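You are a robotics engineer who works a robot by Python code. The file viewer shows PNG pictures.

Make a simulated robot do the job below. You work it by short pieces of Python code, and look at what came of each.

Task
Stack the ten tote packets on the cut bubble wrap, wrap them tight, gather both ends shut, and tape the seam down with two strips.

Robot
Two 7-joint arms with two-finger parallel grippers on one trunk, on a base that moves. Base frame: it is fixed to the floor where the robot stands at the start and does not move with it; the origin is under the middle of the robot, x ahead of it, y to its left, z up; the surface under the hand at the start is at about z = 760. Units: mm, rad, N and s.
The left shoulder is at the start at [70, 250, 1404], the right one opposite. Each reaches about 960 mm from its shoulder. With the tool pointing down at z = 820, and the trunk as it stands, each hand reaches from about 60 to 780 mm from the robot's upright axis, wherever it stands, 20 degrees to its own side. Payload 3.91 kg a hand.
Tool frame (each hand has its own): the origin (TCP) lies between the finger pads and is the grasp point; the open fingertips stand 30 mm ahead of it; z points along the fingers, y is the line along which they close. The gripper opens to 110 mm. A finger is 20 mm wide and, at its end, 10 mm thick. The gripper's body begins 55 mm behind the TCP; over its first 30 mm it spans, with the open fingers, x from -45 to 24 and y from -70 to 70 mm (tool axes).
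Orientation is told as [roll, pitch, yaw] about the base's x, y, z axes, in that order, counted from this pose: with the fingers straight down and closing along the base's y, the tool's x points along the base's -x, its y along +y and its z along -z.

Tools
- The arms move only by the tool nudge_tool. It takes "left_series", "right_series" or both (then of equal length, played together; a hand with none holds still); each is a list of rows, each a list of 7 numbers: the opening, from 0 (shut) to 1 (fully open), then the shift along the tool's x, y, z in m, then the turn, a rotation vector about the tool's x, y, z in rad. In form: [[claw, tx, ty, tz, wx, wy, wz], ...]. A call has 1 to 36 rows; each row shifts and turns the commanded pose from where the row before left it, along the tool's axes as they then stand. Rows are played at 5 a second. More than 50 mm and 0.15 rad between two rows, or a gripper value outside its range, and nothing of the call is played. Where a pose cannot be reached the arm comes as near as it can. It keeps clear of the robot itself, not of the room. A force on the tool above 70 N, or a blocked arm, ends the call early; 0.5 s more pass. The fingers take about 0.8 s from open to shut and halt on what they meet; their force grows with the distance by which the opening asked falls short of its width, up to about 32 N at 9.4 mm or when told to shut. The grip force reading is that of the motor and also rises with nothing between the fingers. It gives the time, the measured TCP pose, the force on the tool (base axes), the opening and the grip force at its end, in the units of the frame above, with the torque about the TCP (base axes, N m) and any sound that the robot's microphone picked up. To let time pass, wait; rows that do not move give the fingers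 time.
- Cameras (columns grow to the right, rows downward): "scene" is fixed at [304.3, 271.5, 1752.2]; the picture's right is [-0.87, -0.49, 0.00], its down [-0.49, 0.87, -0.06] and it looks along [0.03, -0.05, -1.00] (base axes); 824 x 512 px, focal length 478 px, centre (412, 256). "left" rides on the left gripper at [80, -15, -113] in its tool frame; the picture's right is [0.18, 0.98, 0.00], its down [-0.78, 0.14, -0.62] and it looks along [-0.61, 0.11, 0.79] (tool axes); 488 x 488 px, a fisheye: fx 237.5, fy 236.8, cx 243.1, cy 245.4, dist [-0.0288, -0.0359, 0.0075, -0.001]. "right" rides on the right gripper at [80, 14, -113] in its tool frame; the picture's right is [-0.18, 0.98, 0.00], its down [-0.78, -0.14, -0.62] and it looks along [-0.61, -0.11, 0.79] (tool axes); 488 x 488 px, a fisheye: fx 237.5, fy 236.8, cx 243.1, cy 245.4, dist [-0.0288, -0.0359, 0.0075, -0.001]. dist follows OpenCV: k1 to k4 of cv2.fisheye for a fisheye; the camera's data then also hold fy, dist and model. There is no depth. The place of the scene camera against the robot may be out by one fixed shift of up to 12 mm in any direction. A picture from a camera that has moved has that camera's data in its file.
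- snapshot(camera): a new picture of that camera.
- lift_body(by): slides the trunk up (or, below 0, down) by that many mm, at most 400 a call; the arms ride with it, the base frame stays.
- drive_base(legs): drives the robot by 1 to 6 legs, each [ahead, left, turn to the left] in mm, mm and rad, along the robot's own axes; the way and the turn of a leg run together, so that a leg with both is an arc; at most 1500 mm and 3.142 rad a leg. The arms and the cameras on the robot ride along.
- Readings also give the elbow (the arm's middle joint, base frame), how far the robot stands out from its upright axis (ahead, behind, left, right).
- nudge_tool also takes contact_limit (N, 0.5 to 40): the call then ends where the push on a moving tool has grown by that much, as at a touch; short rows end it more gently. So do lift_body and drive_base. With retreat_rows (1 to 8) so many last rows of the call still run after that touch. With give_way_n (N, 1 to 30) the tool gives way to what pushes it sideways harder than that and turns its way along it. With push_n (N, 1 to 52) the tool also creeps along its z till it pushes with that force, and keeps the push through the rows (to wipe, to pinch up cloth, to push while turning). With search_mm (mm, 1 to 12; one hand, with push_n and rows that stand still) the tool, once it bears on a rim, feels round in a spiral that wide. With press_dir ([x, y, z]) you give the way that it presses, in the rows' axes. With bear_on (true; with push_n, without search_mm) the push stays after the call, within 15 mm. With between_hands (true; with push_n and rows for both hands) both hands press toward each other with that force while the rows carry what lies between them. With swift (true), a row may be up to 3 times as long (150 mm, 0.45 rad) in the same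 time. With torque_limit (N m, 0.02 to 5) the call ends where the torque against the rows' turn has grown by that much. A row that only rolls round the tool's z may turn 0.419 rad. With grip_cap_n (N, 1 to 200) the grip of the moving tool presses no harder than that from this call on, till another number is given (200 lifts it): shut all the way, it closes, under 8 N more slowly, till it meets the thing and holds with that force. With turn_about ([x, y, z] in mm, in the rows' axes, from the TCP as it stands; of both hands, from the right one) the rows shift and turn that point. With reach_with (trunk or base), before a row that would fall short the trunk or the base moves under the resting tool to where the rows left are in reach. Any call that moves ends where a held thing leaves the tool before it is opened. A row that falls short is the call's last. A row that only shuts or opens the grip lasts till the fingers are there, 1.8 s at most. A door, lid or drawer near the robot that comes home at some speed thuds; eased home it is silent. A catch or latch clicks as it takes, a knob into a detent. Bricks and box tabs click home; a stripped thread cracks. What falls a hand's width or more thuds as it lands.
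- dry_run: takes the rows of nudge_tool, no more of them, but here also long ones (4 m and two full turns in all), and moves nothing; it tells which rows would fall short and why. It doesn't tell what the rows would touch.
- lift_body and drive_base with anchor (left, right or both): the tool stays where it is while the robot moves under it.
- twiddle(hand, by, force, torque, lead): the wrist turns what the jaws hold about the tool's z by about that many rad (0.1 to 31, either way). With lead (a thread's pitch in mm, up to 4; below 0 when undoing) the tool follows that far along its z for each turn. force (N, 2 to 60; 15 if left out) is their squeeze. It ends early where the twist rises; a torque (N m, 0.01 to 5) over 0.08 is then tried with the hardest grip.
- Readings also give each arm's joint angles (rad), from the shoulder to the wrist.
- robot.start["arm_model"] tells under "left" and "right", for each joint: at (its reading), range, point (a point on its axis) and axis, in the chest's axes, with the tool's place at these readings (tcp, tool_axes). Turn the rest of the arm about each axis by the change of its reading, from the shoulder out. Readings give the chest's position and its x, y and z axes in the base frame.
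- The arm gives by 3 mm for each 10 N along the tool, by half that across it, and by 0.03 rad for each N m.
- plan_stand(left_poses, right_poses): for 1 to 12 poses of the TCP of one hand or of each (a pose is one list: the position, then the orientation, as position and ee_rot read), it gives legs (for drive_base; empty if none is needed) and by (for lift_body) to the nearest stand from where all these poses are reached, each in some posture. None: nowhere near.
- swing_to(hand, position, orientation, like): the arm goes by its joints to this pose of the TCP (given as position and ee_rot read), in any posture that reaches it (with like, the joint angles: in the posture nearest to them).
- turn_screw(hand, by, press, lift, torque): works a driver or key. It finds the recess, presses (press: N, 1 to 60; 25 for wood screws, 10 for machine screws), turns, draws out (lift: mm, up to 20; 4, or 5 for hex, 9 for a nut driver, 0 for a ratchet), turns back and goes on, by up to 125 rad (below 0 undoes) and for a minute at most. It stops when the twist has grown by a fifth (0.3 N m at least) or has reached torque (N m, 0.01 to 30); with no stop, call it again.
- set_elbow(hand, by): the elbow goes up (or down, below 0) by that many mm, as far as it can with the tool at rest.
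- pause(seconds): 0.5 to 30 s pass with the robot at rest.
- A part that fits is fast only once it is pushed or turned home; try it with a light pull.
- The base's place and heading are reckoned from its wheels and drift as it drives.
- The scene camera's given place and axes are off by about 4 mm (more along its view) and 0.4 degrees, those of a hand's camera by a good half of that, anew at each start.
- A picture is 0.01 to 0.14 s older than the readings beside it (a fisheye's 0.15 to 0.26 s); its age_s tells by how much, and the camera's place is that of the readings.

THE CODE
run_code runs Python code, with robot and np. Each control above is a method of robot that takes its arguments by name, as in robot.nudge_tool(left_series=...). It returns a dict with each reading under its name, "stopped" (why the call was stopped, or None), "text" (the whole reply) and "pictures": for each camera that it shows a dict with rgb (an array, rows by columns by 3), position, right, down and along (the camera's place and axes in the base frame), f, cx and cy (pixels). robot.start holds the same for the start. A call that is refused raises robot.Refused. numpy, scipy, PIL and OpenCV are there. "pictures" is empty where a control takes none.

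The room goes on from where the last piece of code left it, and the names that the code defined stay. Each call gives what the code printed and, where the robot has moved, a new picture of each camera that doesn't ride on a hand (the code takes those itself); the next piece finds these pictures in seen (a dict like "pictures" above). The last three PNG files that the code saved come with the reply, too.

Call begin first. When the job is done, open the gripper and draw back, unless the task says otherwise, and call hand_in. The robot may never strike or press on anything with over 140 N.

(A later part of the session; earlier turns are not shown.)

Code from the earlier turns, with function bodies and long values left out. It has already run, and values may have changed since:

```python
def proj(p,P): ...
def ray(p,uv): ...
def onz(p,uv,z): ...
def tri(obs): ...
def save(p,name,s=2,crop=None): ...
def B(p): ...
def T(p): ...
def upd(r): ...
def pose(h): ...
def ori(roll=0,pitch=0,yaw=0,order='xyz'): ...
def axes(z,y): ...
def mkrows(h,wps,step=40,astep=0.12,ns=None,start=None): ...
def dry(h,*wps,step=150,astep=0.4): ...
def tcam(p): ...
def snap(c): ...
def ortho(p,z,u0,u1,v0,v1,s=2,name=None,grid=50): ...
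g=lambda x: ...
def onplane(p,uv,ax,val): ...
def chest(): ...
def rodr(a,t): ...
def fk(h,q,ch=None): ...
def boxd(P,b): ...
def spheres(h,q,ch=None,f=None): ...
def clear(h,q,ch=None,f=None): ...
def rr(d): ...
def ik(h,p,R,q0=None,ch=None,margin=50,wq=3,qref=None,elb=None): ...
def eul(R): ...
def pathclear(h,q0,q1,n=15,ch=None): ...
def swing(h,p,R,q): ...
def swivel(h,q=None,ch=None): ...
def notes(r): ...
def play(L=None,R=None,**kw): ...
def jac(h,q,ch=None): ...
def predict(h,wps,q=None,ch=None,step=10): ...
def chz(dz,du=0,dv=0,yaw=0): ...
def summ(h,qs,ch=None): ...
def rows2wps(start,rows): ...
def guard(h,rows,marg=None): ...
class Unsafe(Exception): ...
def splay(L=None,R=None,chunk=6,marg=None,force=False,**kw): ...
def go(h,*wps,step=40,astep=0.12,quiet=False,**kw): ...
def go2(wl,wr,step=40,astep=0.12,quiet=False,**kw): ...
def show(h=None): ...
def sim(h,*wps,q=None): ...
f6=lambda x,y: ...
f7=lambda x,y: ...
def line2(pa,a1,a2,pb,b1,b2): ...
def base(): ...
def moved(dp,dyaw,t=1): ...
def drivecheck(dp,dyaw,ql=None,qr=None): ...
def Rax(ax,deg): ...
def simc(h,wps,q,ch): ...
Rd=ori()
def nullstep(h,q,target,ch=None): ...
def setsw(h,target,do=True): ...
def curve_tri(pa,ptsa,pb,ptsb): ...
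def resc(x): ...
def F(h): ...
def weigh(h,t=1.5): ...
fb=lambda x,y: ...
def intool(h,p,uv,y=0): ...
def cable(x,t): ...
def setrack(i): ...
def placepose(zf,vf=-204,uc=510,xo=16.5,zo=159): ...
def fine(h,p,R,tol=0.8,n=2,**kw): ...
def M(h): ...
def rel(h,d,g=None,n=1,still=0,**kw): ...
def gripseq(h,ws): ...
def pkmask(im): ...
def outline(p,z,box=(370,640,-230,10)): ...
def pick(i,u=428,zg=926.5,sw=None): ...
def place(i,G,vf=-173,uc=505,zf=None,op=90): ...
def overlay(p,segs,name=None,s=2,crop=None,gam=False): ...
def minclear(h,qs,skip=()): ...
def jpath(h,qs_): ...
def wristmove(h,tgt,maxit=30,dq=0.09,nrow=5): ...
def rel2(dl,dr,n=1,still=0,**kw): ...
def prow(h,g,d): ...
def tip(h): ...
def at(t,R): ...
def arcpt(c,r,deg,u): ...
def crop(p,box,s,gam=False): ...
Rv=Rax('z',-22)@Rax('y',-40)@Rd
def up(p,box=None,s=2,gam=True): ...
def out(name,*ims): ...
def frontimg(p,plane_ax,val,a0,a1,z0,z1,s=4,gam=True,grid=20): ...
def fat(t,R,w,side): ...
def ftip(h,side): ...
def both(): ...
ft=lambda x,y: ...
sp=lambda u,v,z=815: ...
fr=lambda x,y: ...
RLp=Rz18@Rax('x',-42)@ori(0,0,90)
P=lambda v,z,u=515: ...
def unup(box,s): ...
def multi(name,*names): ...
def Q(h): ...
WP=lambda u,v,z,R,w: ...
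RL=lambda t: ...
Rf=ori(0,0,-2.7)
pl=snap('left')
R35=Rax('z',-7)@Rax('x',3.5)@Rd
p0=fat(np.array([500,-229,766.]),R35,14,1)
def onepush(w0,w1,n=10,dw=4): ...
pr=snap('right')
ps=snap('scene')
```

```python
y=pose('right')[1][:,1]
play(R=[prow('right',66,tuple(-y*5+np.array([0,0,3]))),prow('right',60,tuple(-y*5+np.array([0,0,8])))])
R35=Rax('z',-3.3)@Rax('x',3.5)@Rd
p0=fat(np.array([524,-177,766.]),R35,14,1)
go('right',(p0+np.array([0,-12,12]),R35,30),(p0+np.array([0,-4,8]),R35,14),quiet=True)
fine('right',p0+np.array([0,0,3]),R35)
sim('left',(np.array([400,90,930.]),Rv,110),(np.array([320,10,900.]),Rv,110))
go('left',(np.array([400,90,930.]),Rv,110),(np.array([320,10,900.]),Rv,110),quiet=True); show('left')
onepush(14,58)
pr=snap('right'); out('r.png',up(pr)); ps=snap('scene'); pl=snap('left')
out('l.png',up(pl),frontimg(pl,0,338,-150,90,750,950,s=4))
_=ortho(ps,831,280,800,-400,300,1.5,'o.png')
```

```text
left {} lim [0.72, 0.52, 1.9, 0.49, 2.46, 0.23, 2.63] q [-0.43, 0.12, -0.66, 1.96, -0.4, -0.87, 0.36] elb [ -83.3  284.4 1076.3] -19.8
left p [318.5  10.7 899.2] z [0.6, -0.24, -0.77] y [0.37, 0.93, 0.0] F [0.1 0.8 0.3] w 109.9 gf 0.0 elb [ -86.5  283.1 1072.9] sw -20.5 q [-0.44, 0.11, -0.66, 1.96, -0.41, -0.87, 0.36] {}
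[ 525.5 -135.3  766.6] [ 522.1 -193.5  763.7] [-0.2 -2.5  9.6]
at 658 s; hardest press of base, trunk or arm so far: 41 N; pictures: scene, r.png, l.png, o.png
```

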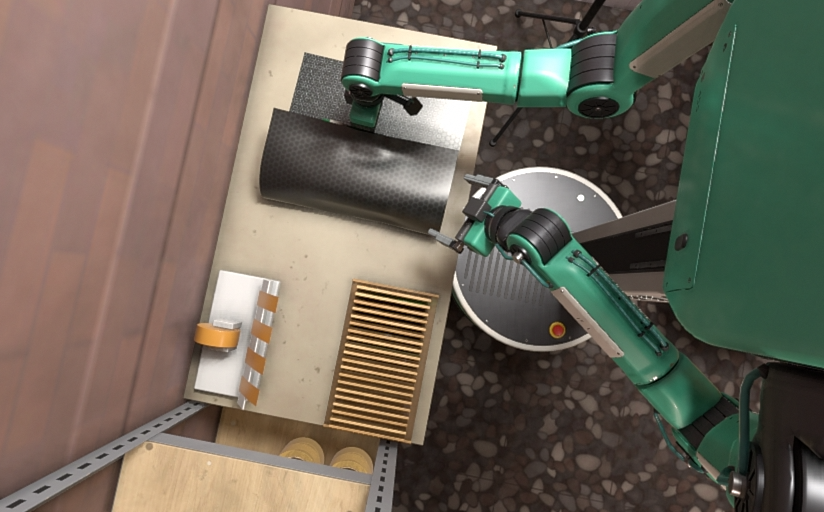

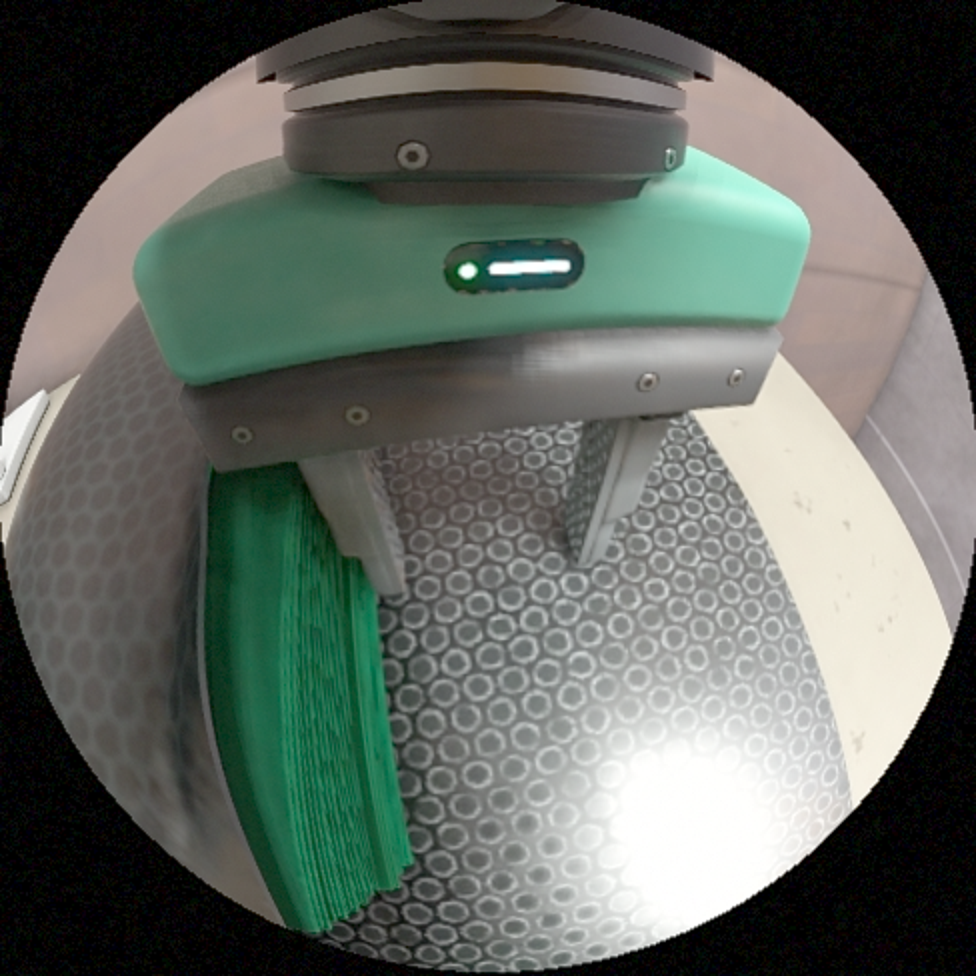

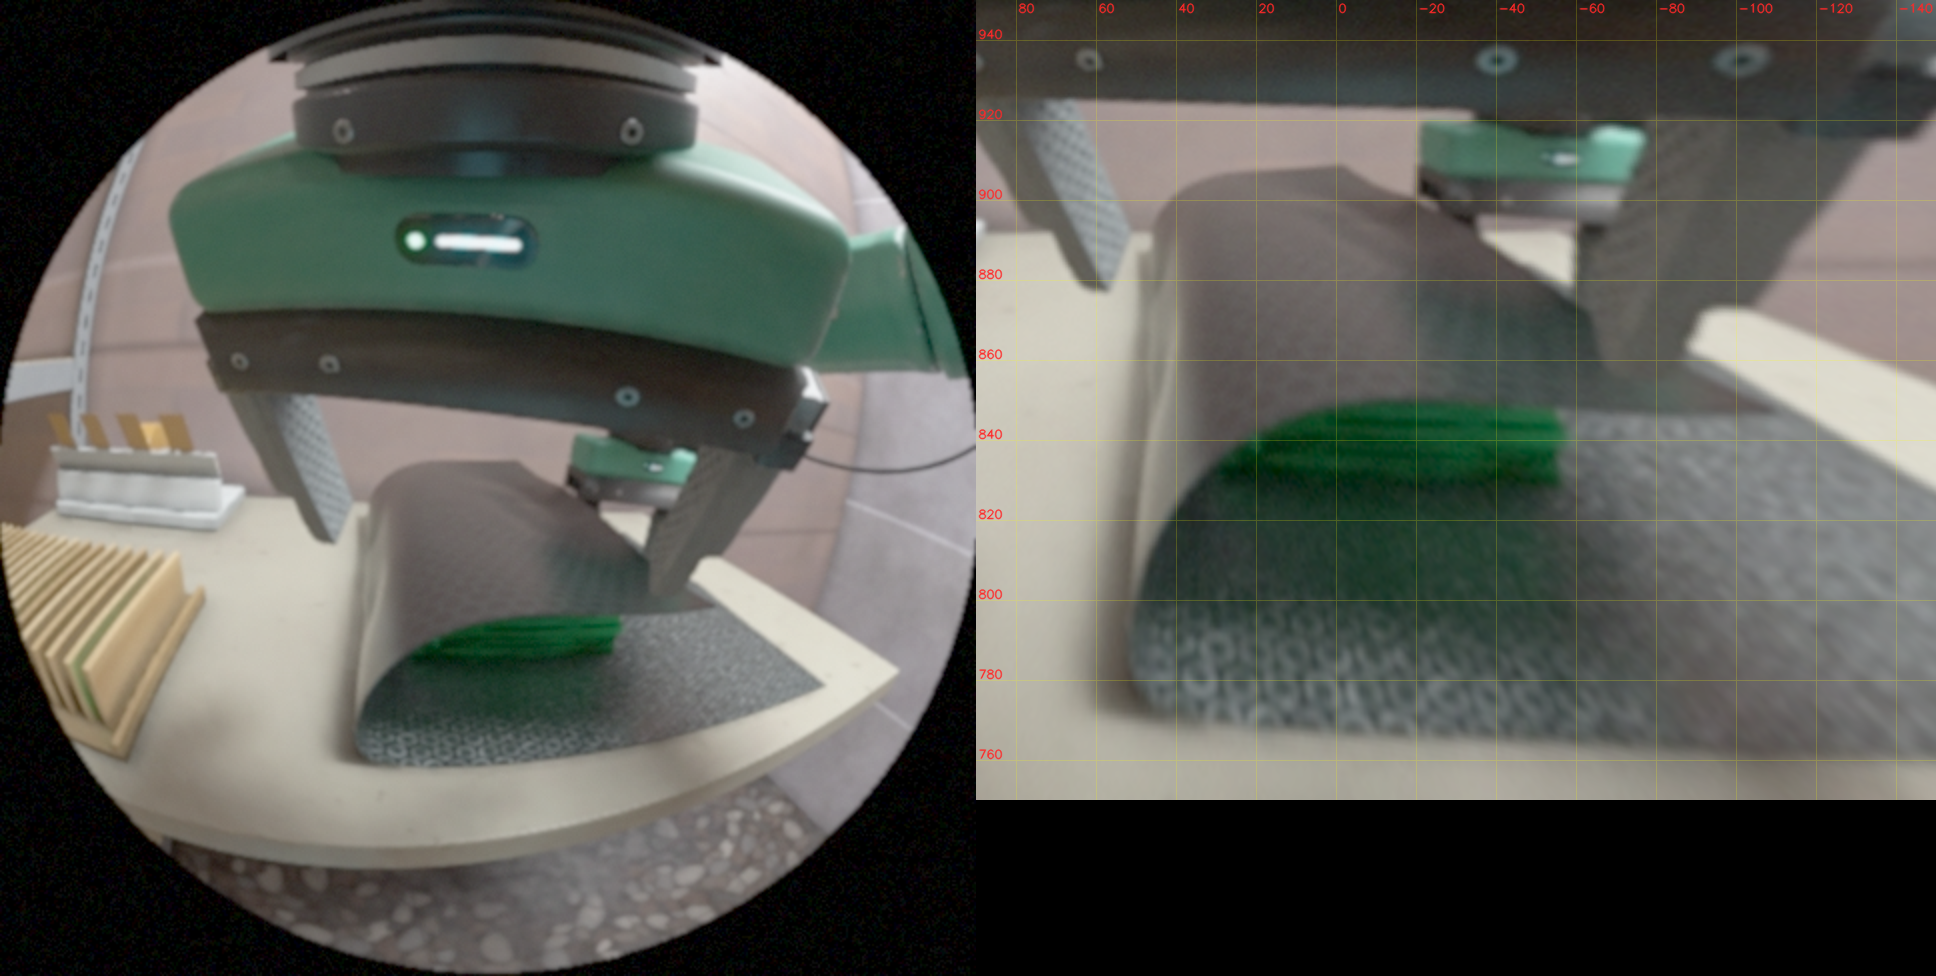

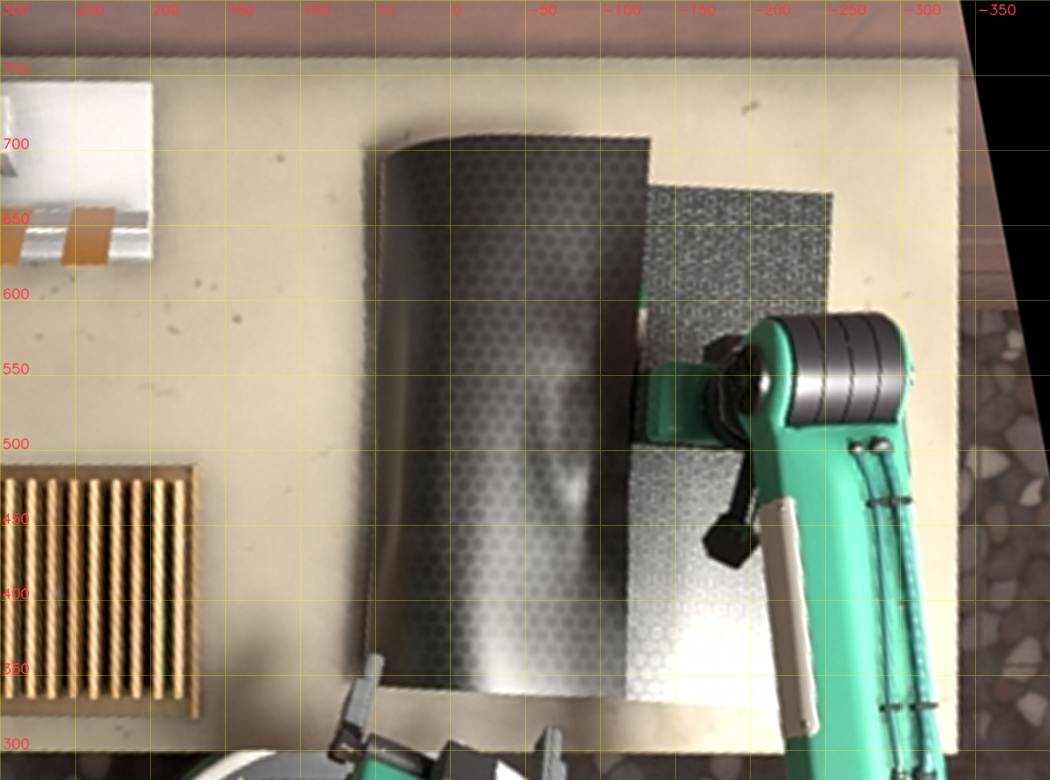

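```python
onepush(58,82)
pr=snap('right'); ps=snap('scene'); pl=snap('left')
out('l.png',up(pr),frontimg(pl,0,338,-150,90,750,950,s=4))
out('f.png',frontimg(pl,0,422,-150,90,750,850,s=4))
_=ortho(ps,831,280,800,-400,300,1.5,'o.png')
```

```text
[ 527.1 -111.2  767.7] [ 522.5 -192.6  764.3] [-1.  -2.8  9.6]
at 660 s; hardest press of base, trunk or arm so far: 41 N; pictures: scene, l.png, f.png, o.png
```

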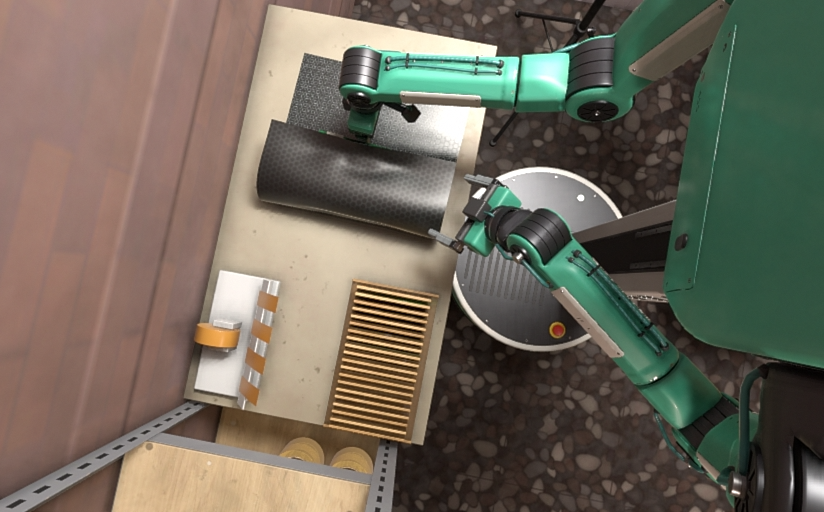

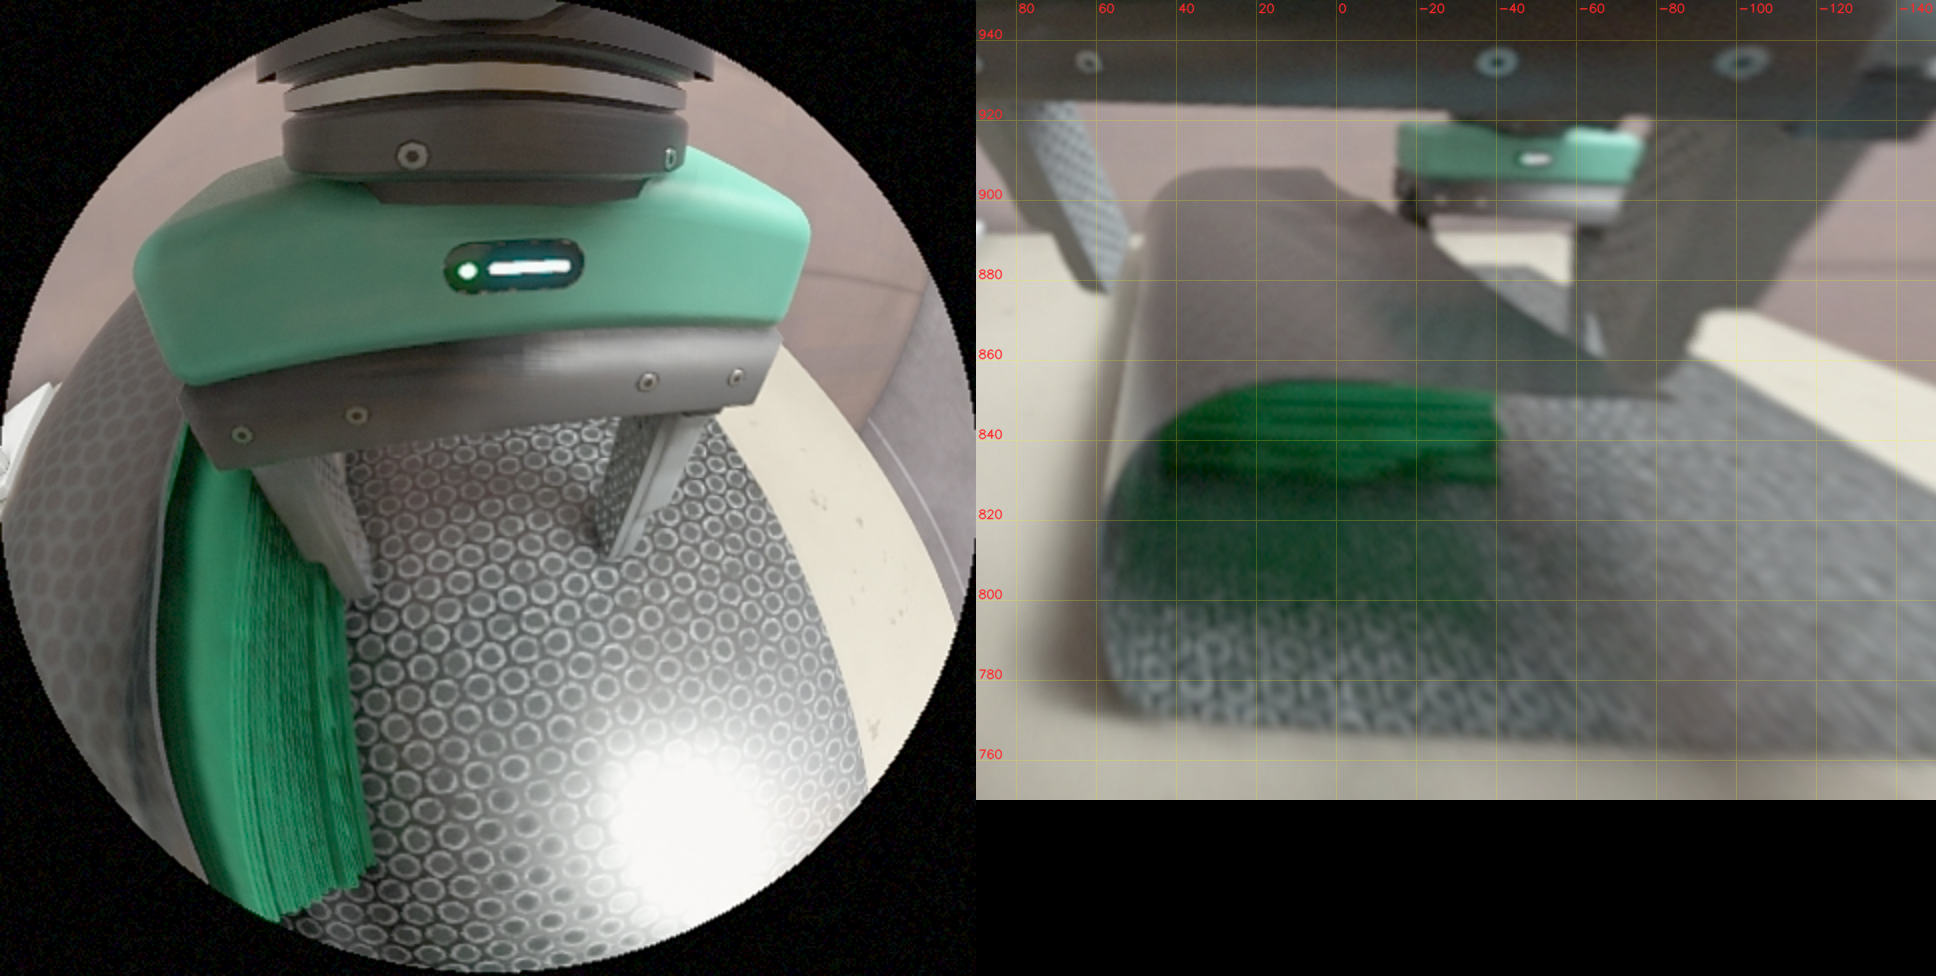

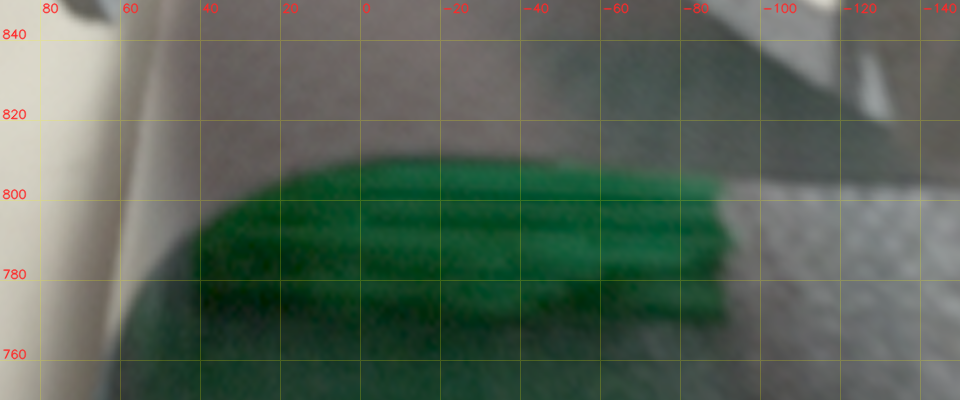

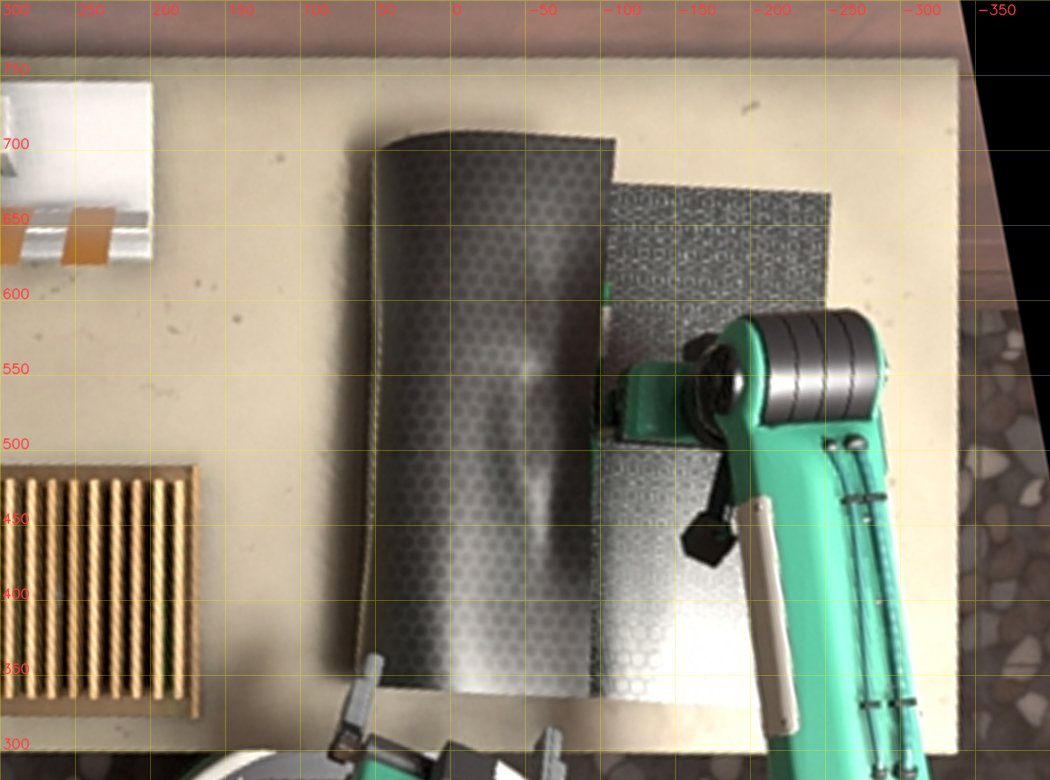

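```python
RLq=Rax('z',-1.5)@RLp
sim('left',(np.array([420,70,930.]),Rv,110),WP(523,60,900,RLq,110),WP(523,15,862,RLq,110))
go('left',(np.array([420,70,930.]),Rv,110),WP(523,60,900,RLq,110),WP(523,18,866,RLq,110),quiet=True); show('left')
go('left',WP(523,14,850,RLq,110),WP(523,8,840.5,RLq,110),quiet=True,step=5)
print(tip('left'),F('left'),F('right'))
pr=snap('right'); ps=snap('scene'); pl=snap('left')
out('l.png',up(pr),up(pl))
_=ortho(ps,831,280,800,-400,300,1.5,'o.png')
```

```text
left {'tape': 90} lim [0.71, 0.02, 1.9, 0.54, 2.45, 0.22, 1.67] q [0.23, -0.38, 0.3, 1.32, 0.28, -1.64, 1.32] elb [ 170.2  105.1 1085.5] -33.6
Traceback (most recent call last):
  File "code134", line 4, in <module>
    go('left',(np.array([420,70,930.]),Rv,110),WP(523,60,900,RLq,110),WP(523,18,866,RLq,110),quiet=True); show('left')
    ~~^^^^^^^^^^^^^^^^^^^^^^^^^^^^^^^^^^^^^^^^^^^^^^^^^^^^^^^^^^^^^^^^^^^^^^^^^^^^^^^^^^^^^^^^^^^^^^^^^^
  File "code17", line 39, in go
    r=splay(L=rows,**kw) if h=='left' else splay(R=rows,**kw)
      ~~~~~^^^^^^^^^^^^^
  File "code17", line 32, in splay
    if bad: raise Unsafe(f'{h} at row {i}/{n}: {bad}')
            ^^^^^^^^^^^^^^^^^^^^^^^^^^^^^^^^^^^^^^^^^^
Unsafe: left at row 0/25: {'lim': [0.71, 0.02, 1.9, 0.54, 2.45, 0.22, 1.67]}
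at 660 s; hardest press of base, trunk or arm so far: 41 N; pictures: none, as the robot has not moved
```

```python
go('left',(np.array([400,70,930.]),Rv,110),quiet=True); show('left')
setsw('left',12); show('left')
sim('left',WP(523,60,900,RLq,110),WP(523,15,862,RLq,110))
```

```text
left p [400.8  73.4 928.3] z [0.59, -0.24, -0.77] y [0.37, 0.93, -0.0] F [-0.4 -0.1  0.7] w 109.9 gf 0.0 elb [ -17.8  329.7 1062.6] sw 3.9 q [-0.27, 0.22, -0.56, 2.01, -0.13, -0.98, 0.26] {}
left swivel 3.9 dz 3.5
left p [400.6  73.3 928.6] z [0.59, -0.24, -0.77] y [0.38, 0.93, -0.0] F [-0.  -0.1 -0.6] w 109.9 gf 0.0 elb [ -17.8  329.7 1062.6] sw 3.9 q [-0.27, 0.22, -0.56, 2.01, -0.13, -0.98, 0.26] {}
left {'tape': 90} lim [0.88, 0.02, 2.0, 0.5, 2.56, 0.22, 1.68] q [0.23, -0.39, 0.31, 1.33, 0.28, -1.65, 1.31] elb [ 170.6  103.  1086.1] -34.0
at 662 s; hardest press of base, trunk or arm so far: 41 N; pictures: scene
```

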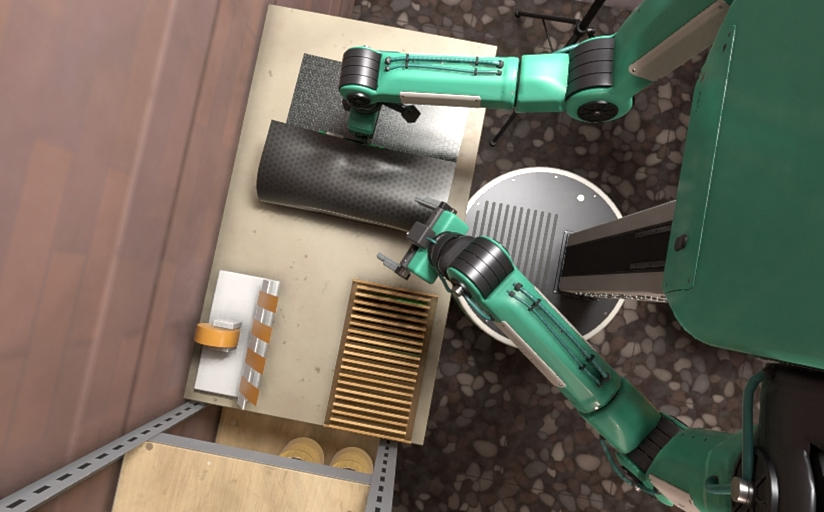

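```python
setsw('left',30); show('left')
sim('left',WP(523,60,900,RLq,110),WP(523,15,862,RLq,110))
go('left',WP(523,60,900,RLq,110),WP(523,18,866,RLq,110),quiet=True); show('left')
go('left',WP(523,14,850,RLq,110),WP(523,8,840.5,RLq,110),quiet=True,step=5)
print(tip('left'),F('left'),F('right'))
pr=snap('right'); ps=snap('scene'); pl=snap('left')
out('l.png',up(pr),up(pl))
_=ortho(ps,831,280,800,-400,300,1.5,'o.png')
```

```text
left swivel 26.9 dz 22.8
left p [400.7  73.1 928.8] z [0.6, -0.24, -0.77] y [0.37, 0.93, 0.0] F [-0.1  0.4  0.6] w 109.9 gf 0.1 elb [  71.7  418.  1079.5] sw 26.9 q [-0.04, 0.47, -0.88, 2.01, -0.16, -1.04, 0.68] {}
left {'tape': 90} lim [1.11, 0.29, 1.68, 0.5, 2.17, 0.38, 1.39] q [0.2, -0.11, -0.09, 1.33, 0.65, -1.51, 1.58] elb [ 164.7  203.6 1058.6] -6.7
left p [523.8  34.4 890.8] z [-0.04, -0.67, -0.74] y [-1.0, 0.06, 0.0] F [-0.4  0.   0.5] w 109.9 gf 0.2 elb [ 165.1  207.3 1057.1] sw -6.6 q [0.19, -0.11, -0.09, 1.36, 0.65, -1.53, 1.6] {}
[524.3   9.8 842.6] [0.4 2.  4. ] [-0.1 -2.9 11.1]
at 672 s; hardest press of base, trunk or arm so far: 41 N; pictures: scene, l.png, o.png
```

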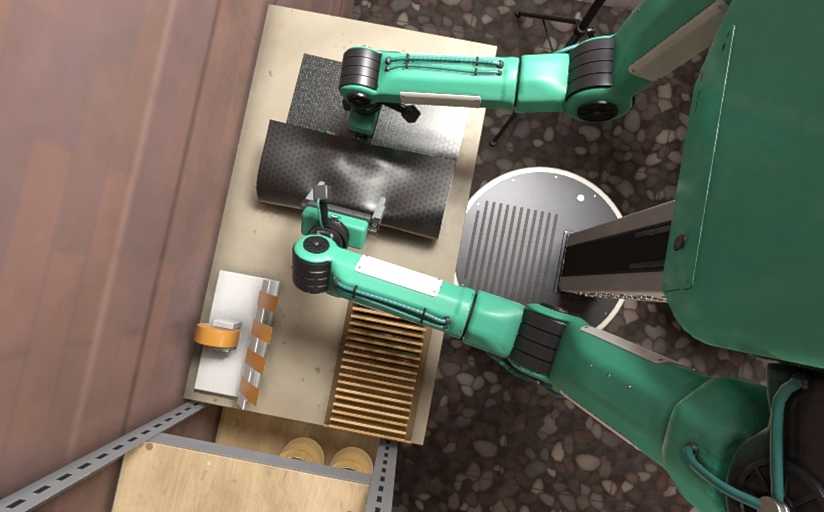

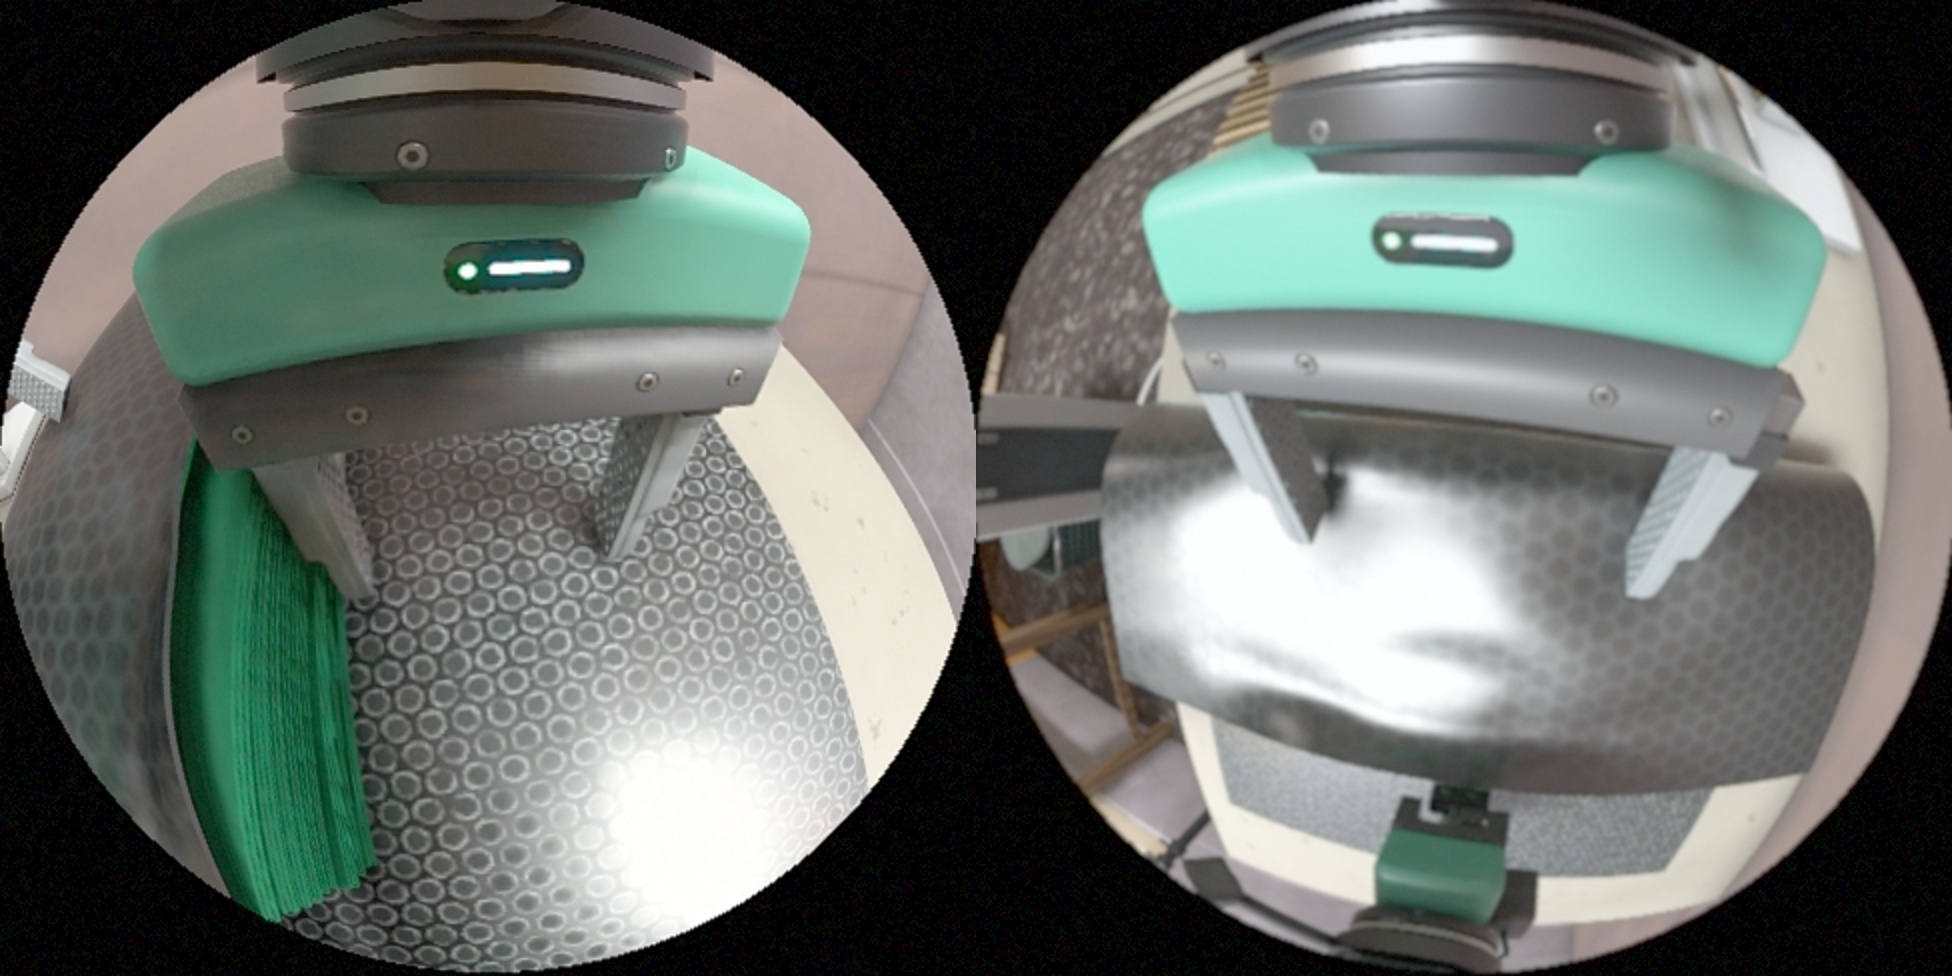

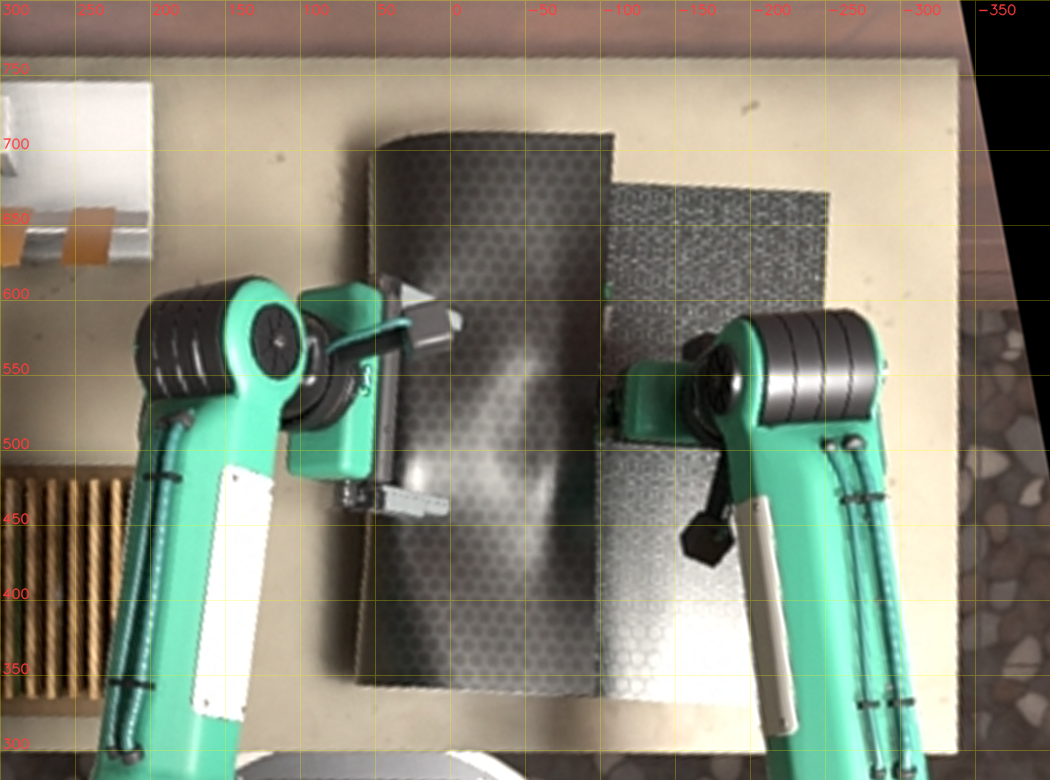

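```python
go('left',WP(523,10,852,RLq,110),WP(523,50,880,RLq,110),WP(523,110,885,RLq,110),quiet=True,step=20)
y=pose('right')[1][:,1]
play(R=[prow('right',74,tuple(-y*5+np.array([0,0,3]))),prow('right',70,tuple(-y*8+np.array([0,0,8])))])
R5q=Rax('z',-3.3)@Rax('x',5)@Rd
go('right',(np.array([520,-215,815.]),R5q,80),(np.array([516,-230,840.]),R5q,110),quiet=True)
pr=snap('right'); ps=snap('scene'); pl=snap('left')
out('l.png',up(pr),up(pl))
ortho(pr,763,400,600,-320,-60,3,'a.png',20); ortho(ps,831,320,730,-300,100,1.5,'b.png'); multi('abc.png','a.png','b.png')
```

```text
at 679 s; hardest press of base, trunk or arm so far: 41 N; pictures: scene, l.png, abc.png
```

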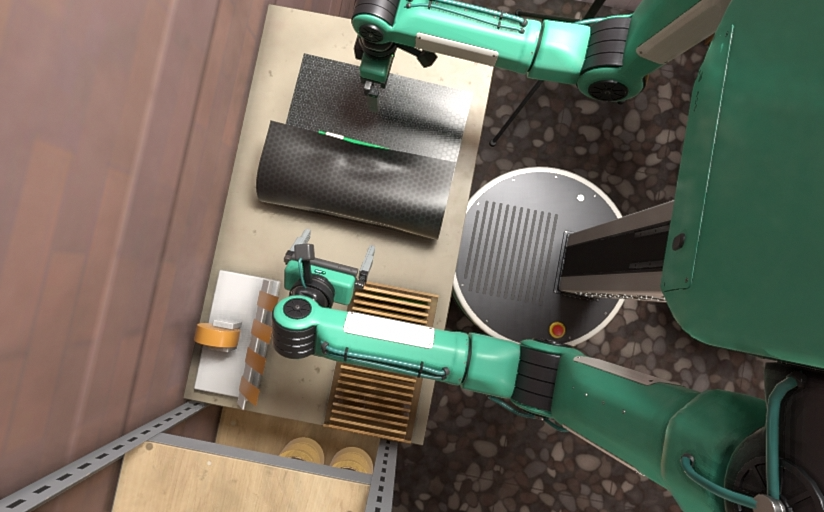

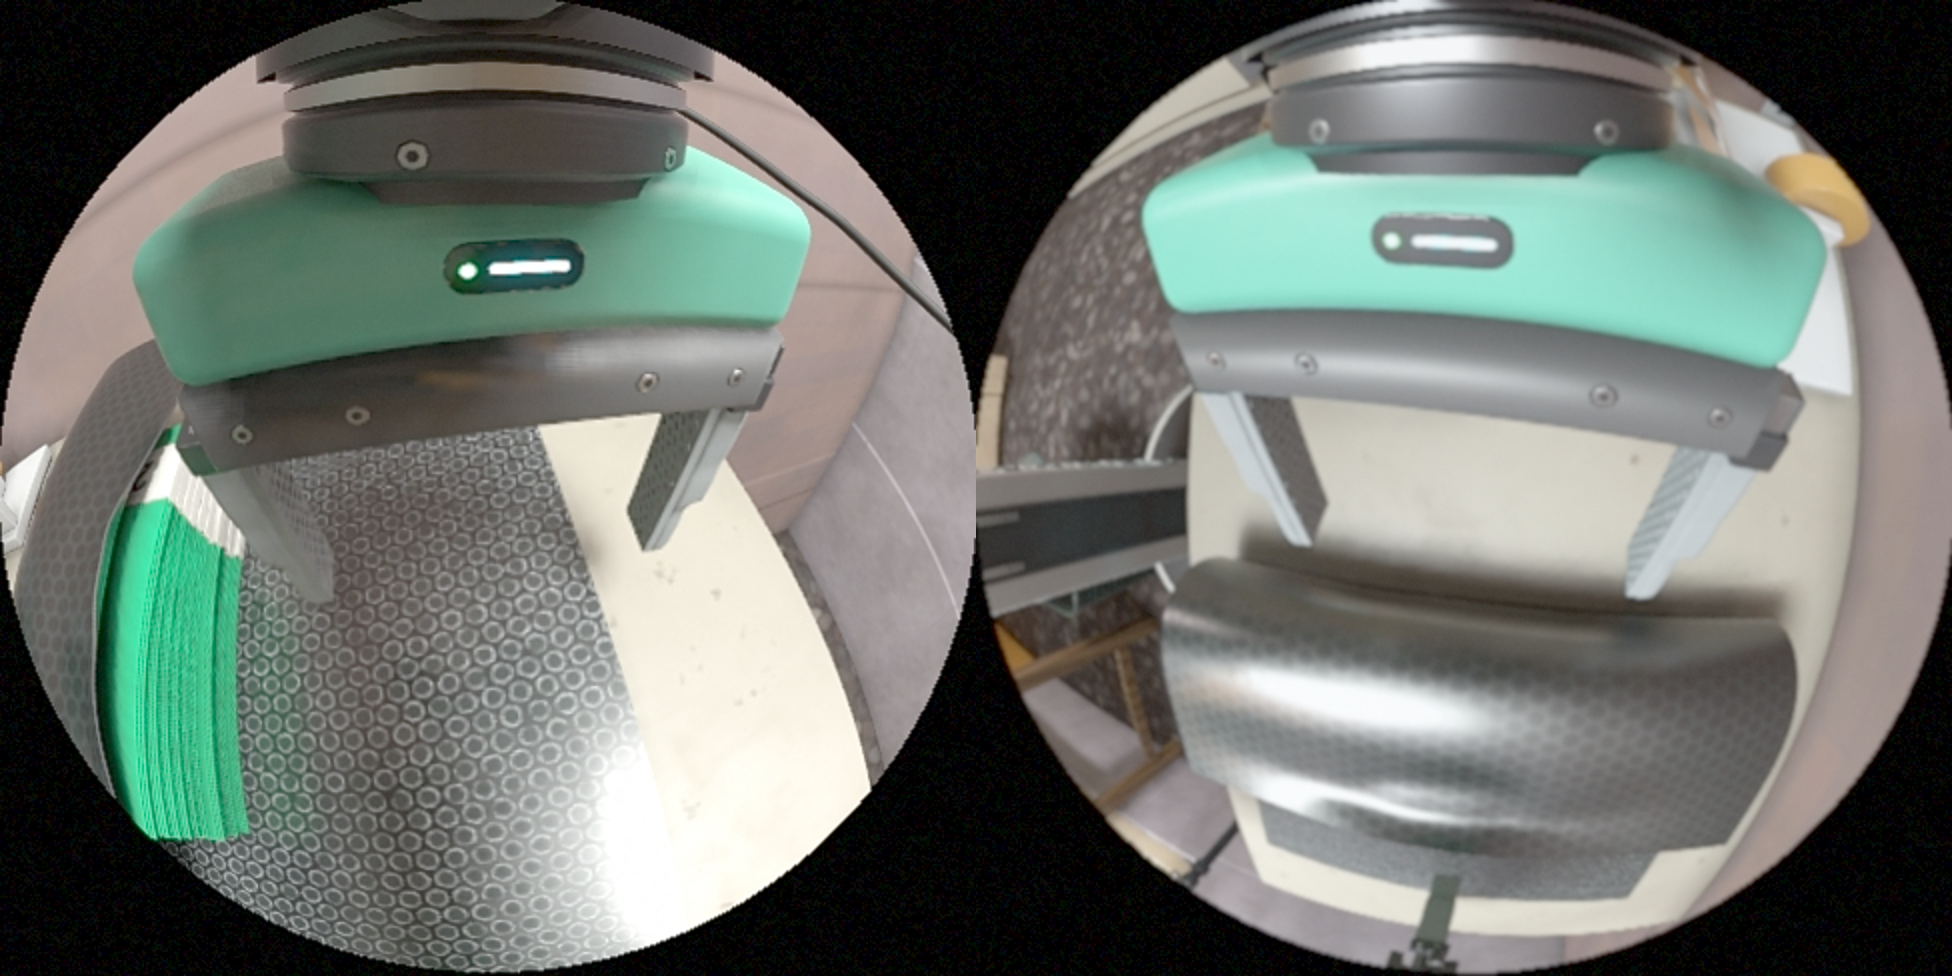

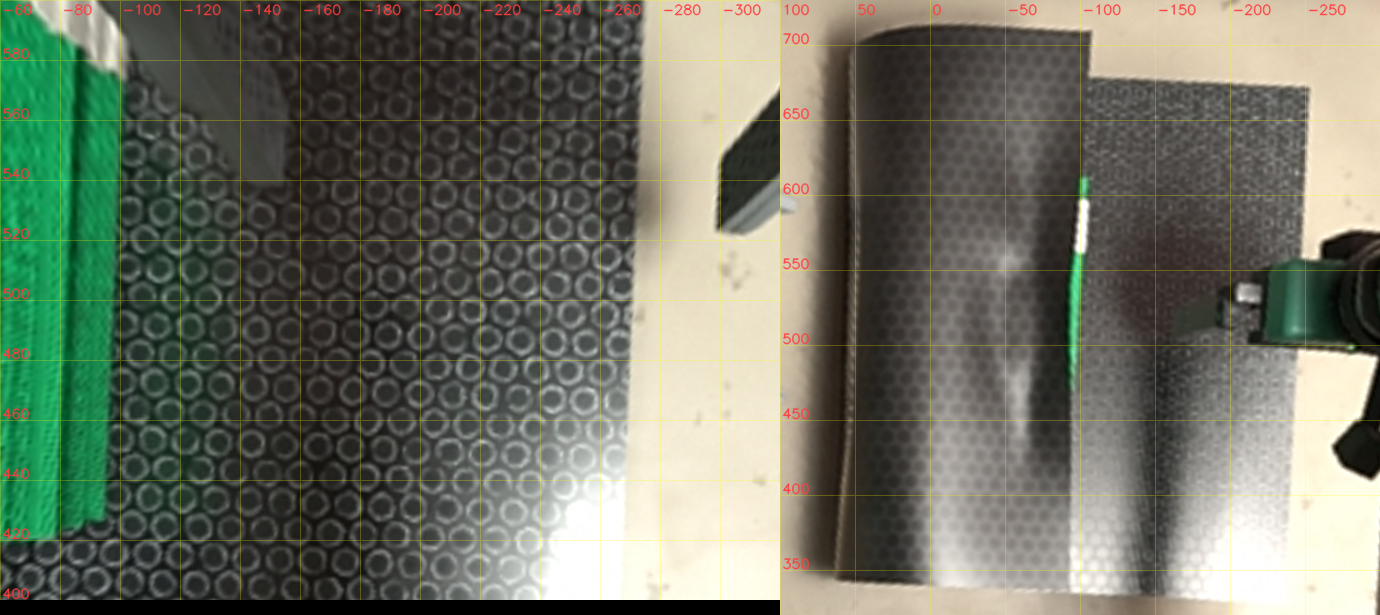

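```python
FW=lambda v,z,w=110,R=None,u=513: (fat(np.array([u,v,z],float),R5q if R is None else R,w,-1),R5q if R is None else R,w)
go('right',FW(-280,775),quiet=True)
fine('right',FW(-280,765)[0],R5q)
print(ftip('right',-1),F('right'))
r=play(R=[prow('right',110,(0,0,-1.5))]*6,contact_limit=3)
print(ftip('right',-1),F('right'))
z0=ftip('right',-1)[2]
```

```text
[ 512.9 -280.9  764.4] [-0.2  0.1 -0.5]
NOTE: ["stopped in row 5 (right hand): the force on the tool changed by as much as was asked; the commanded pose now lies on the row's line, as far along as the tool got"]
[ 511.8 -280.6  761.4] [0.7 0.9 0.2]
at 683 s; hardest press of base, trunk or arm so far: 41 N; pictures: scene
```

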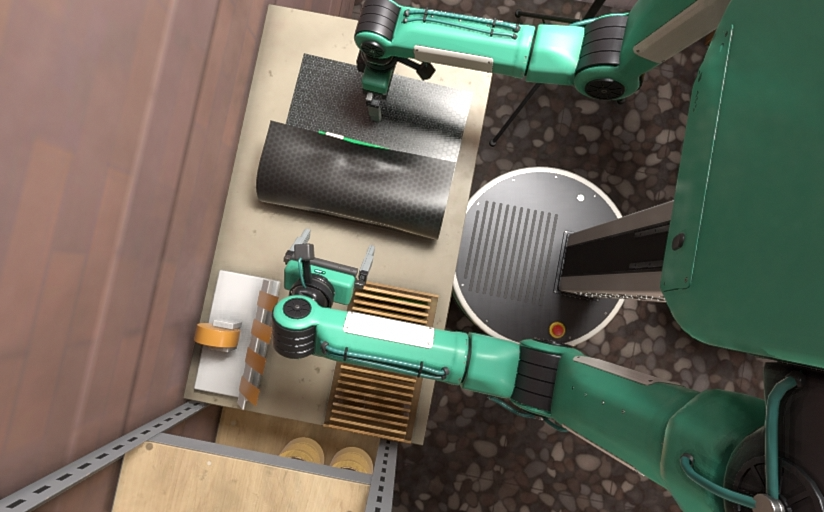

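```python
go('right',FW(-256,760.5),quiet=True,step=4)
print(ftip('right',-1),F('right'))
pr0=snap('right')
go('right',FW(-254.5,774.5),FW(-250,795),quiet=True,step=5)
print(ftip('right',-1),F('right'))
pr=snap('right'); pl=snap('left')
out('l.png',up(pr0),up(pr)); out('l2.png',up(pl))
```

```text
[ 513.3 -257.8  761.5] [-0.8 -5.4  5.7]
[ 513.1 -249.3  794.1] [ 0.5 -0.7 -1. ]
at 687 s; hardest press of base, trunk or arm so far: 41 N; pictures: scene, l.png, l2.png
```

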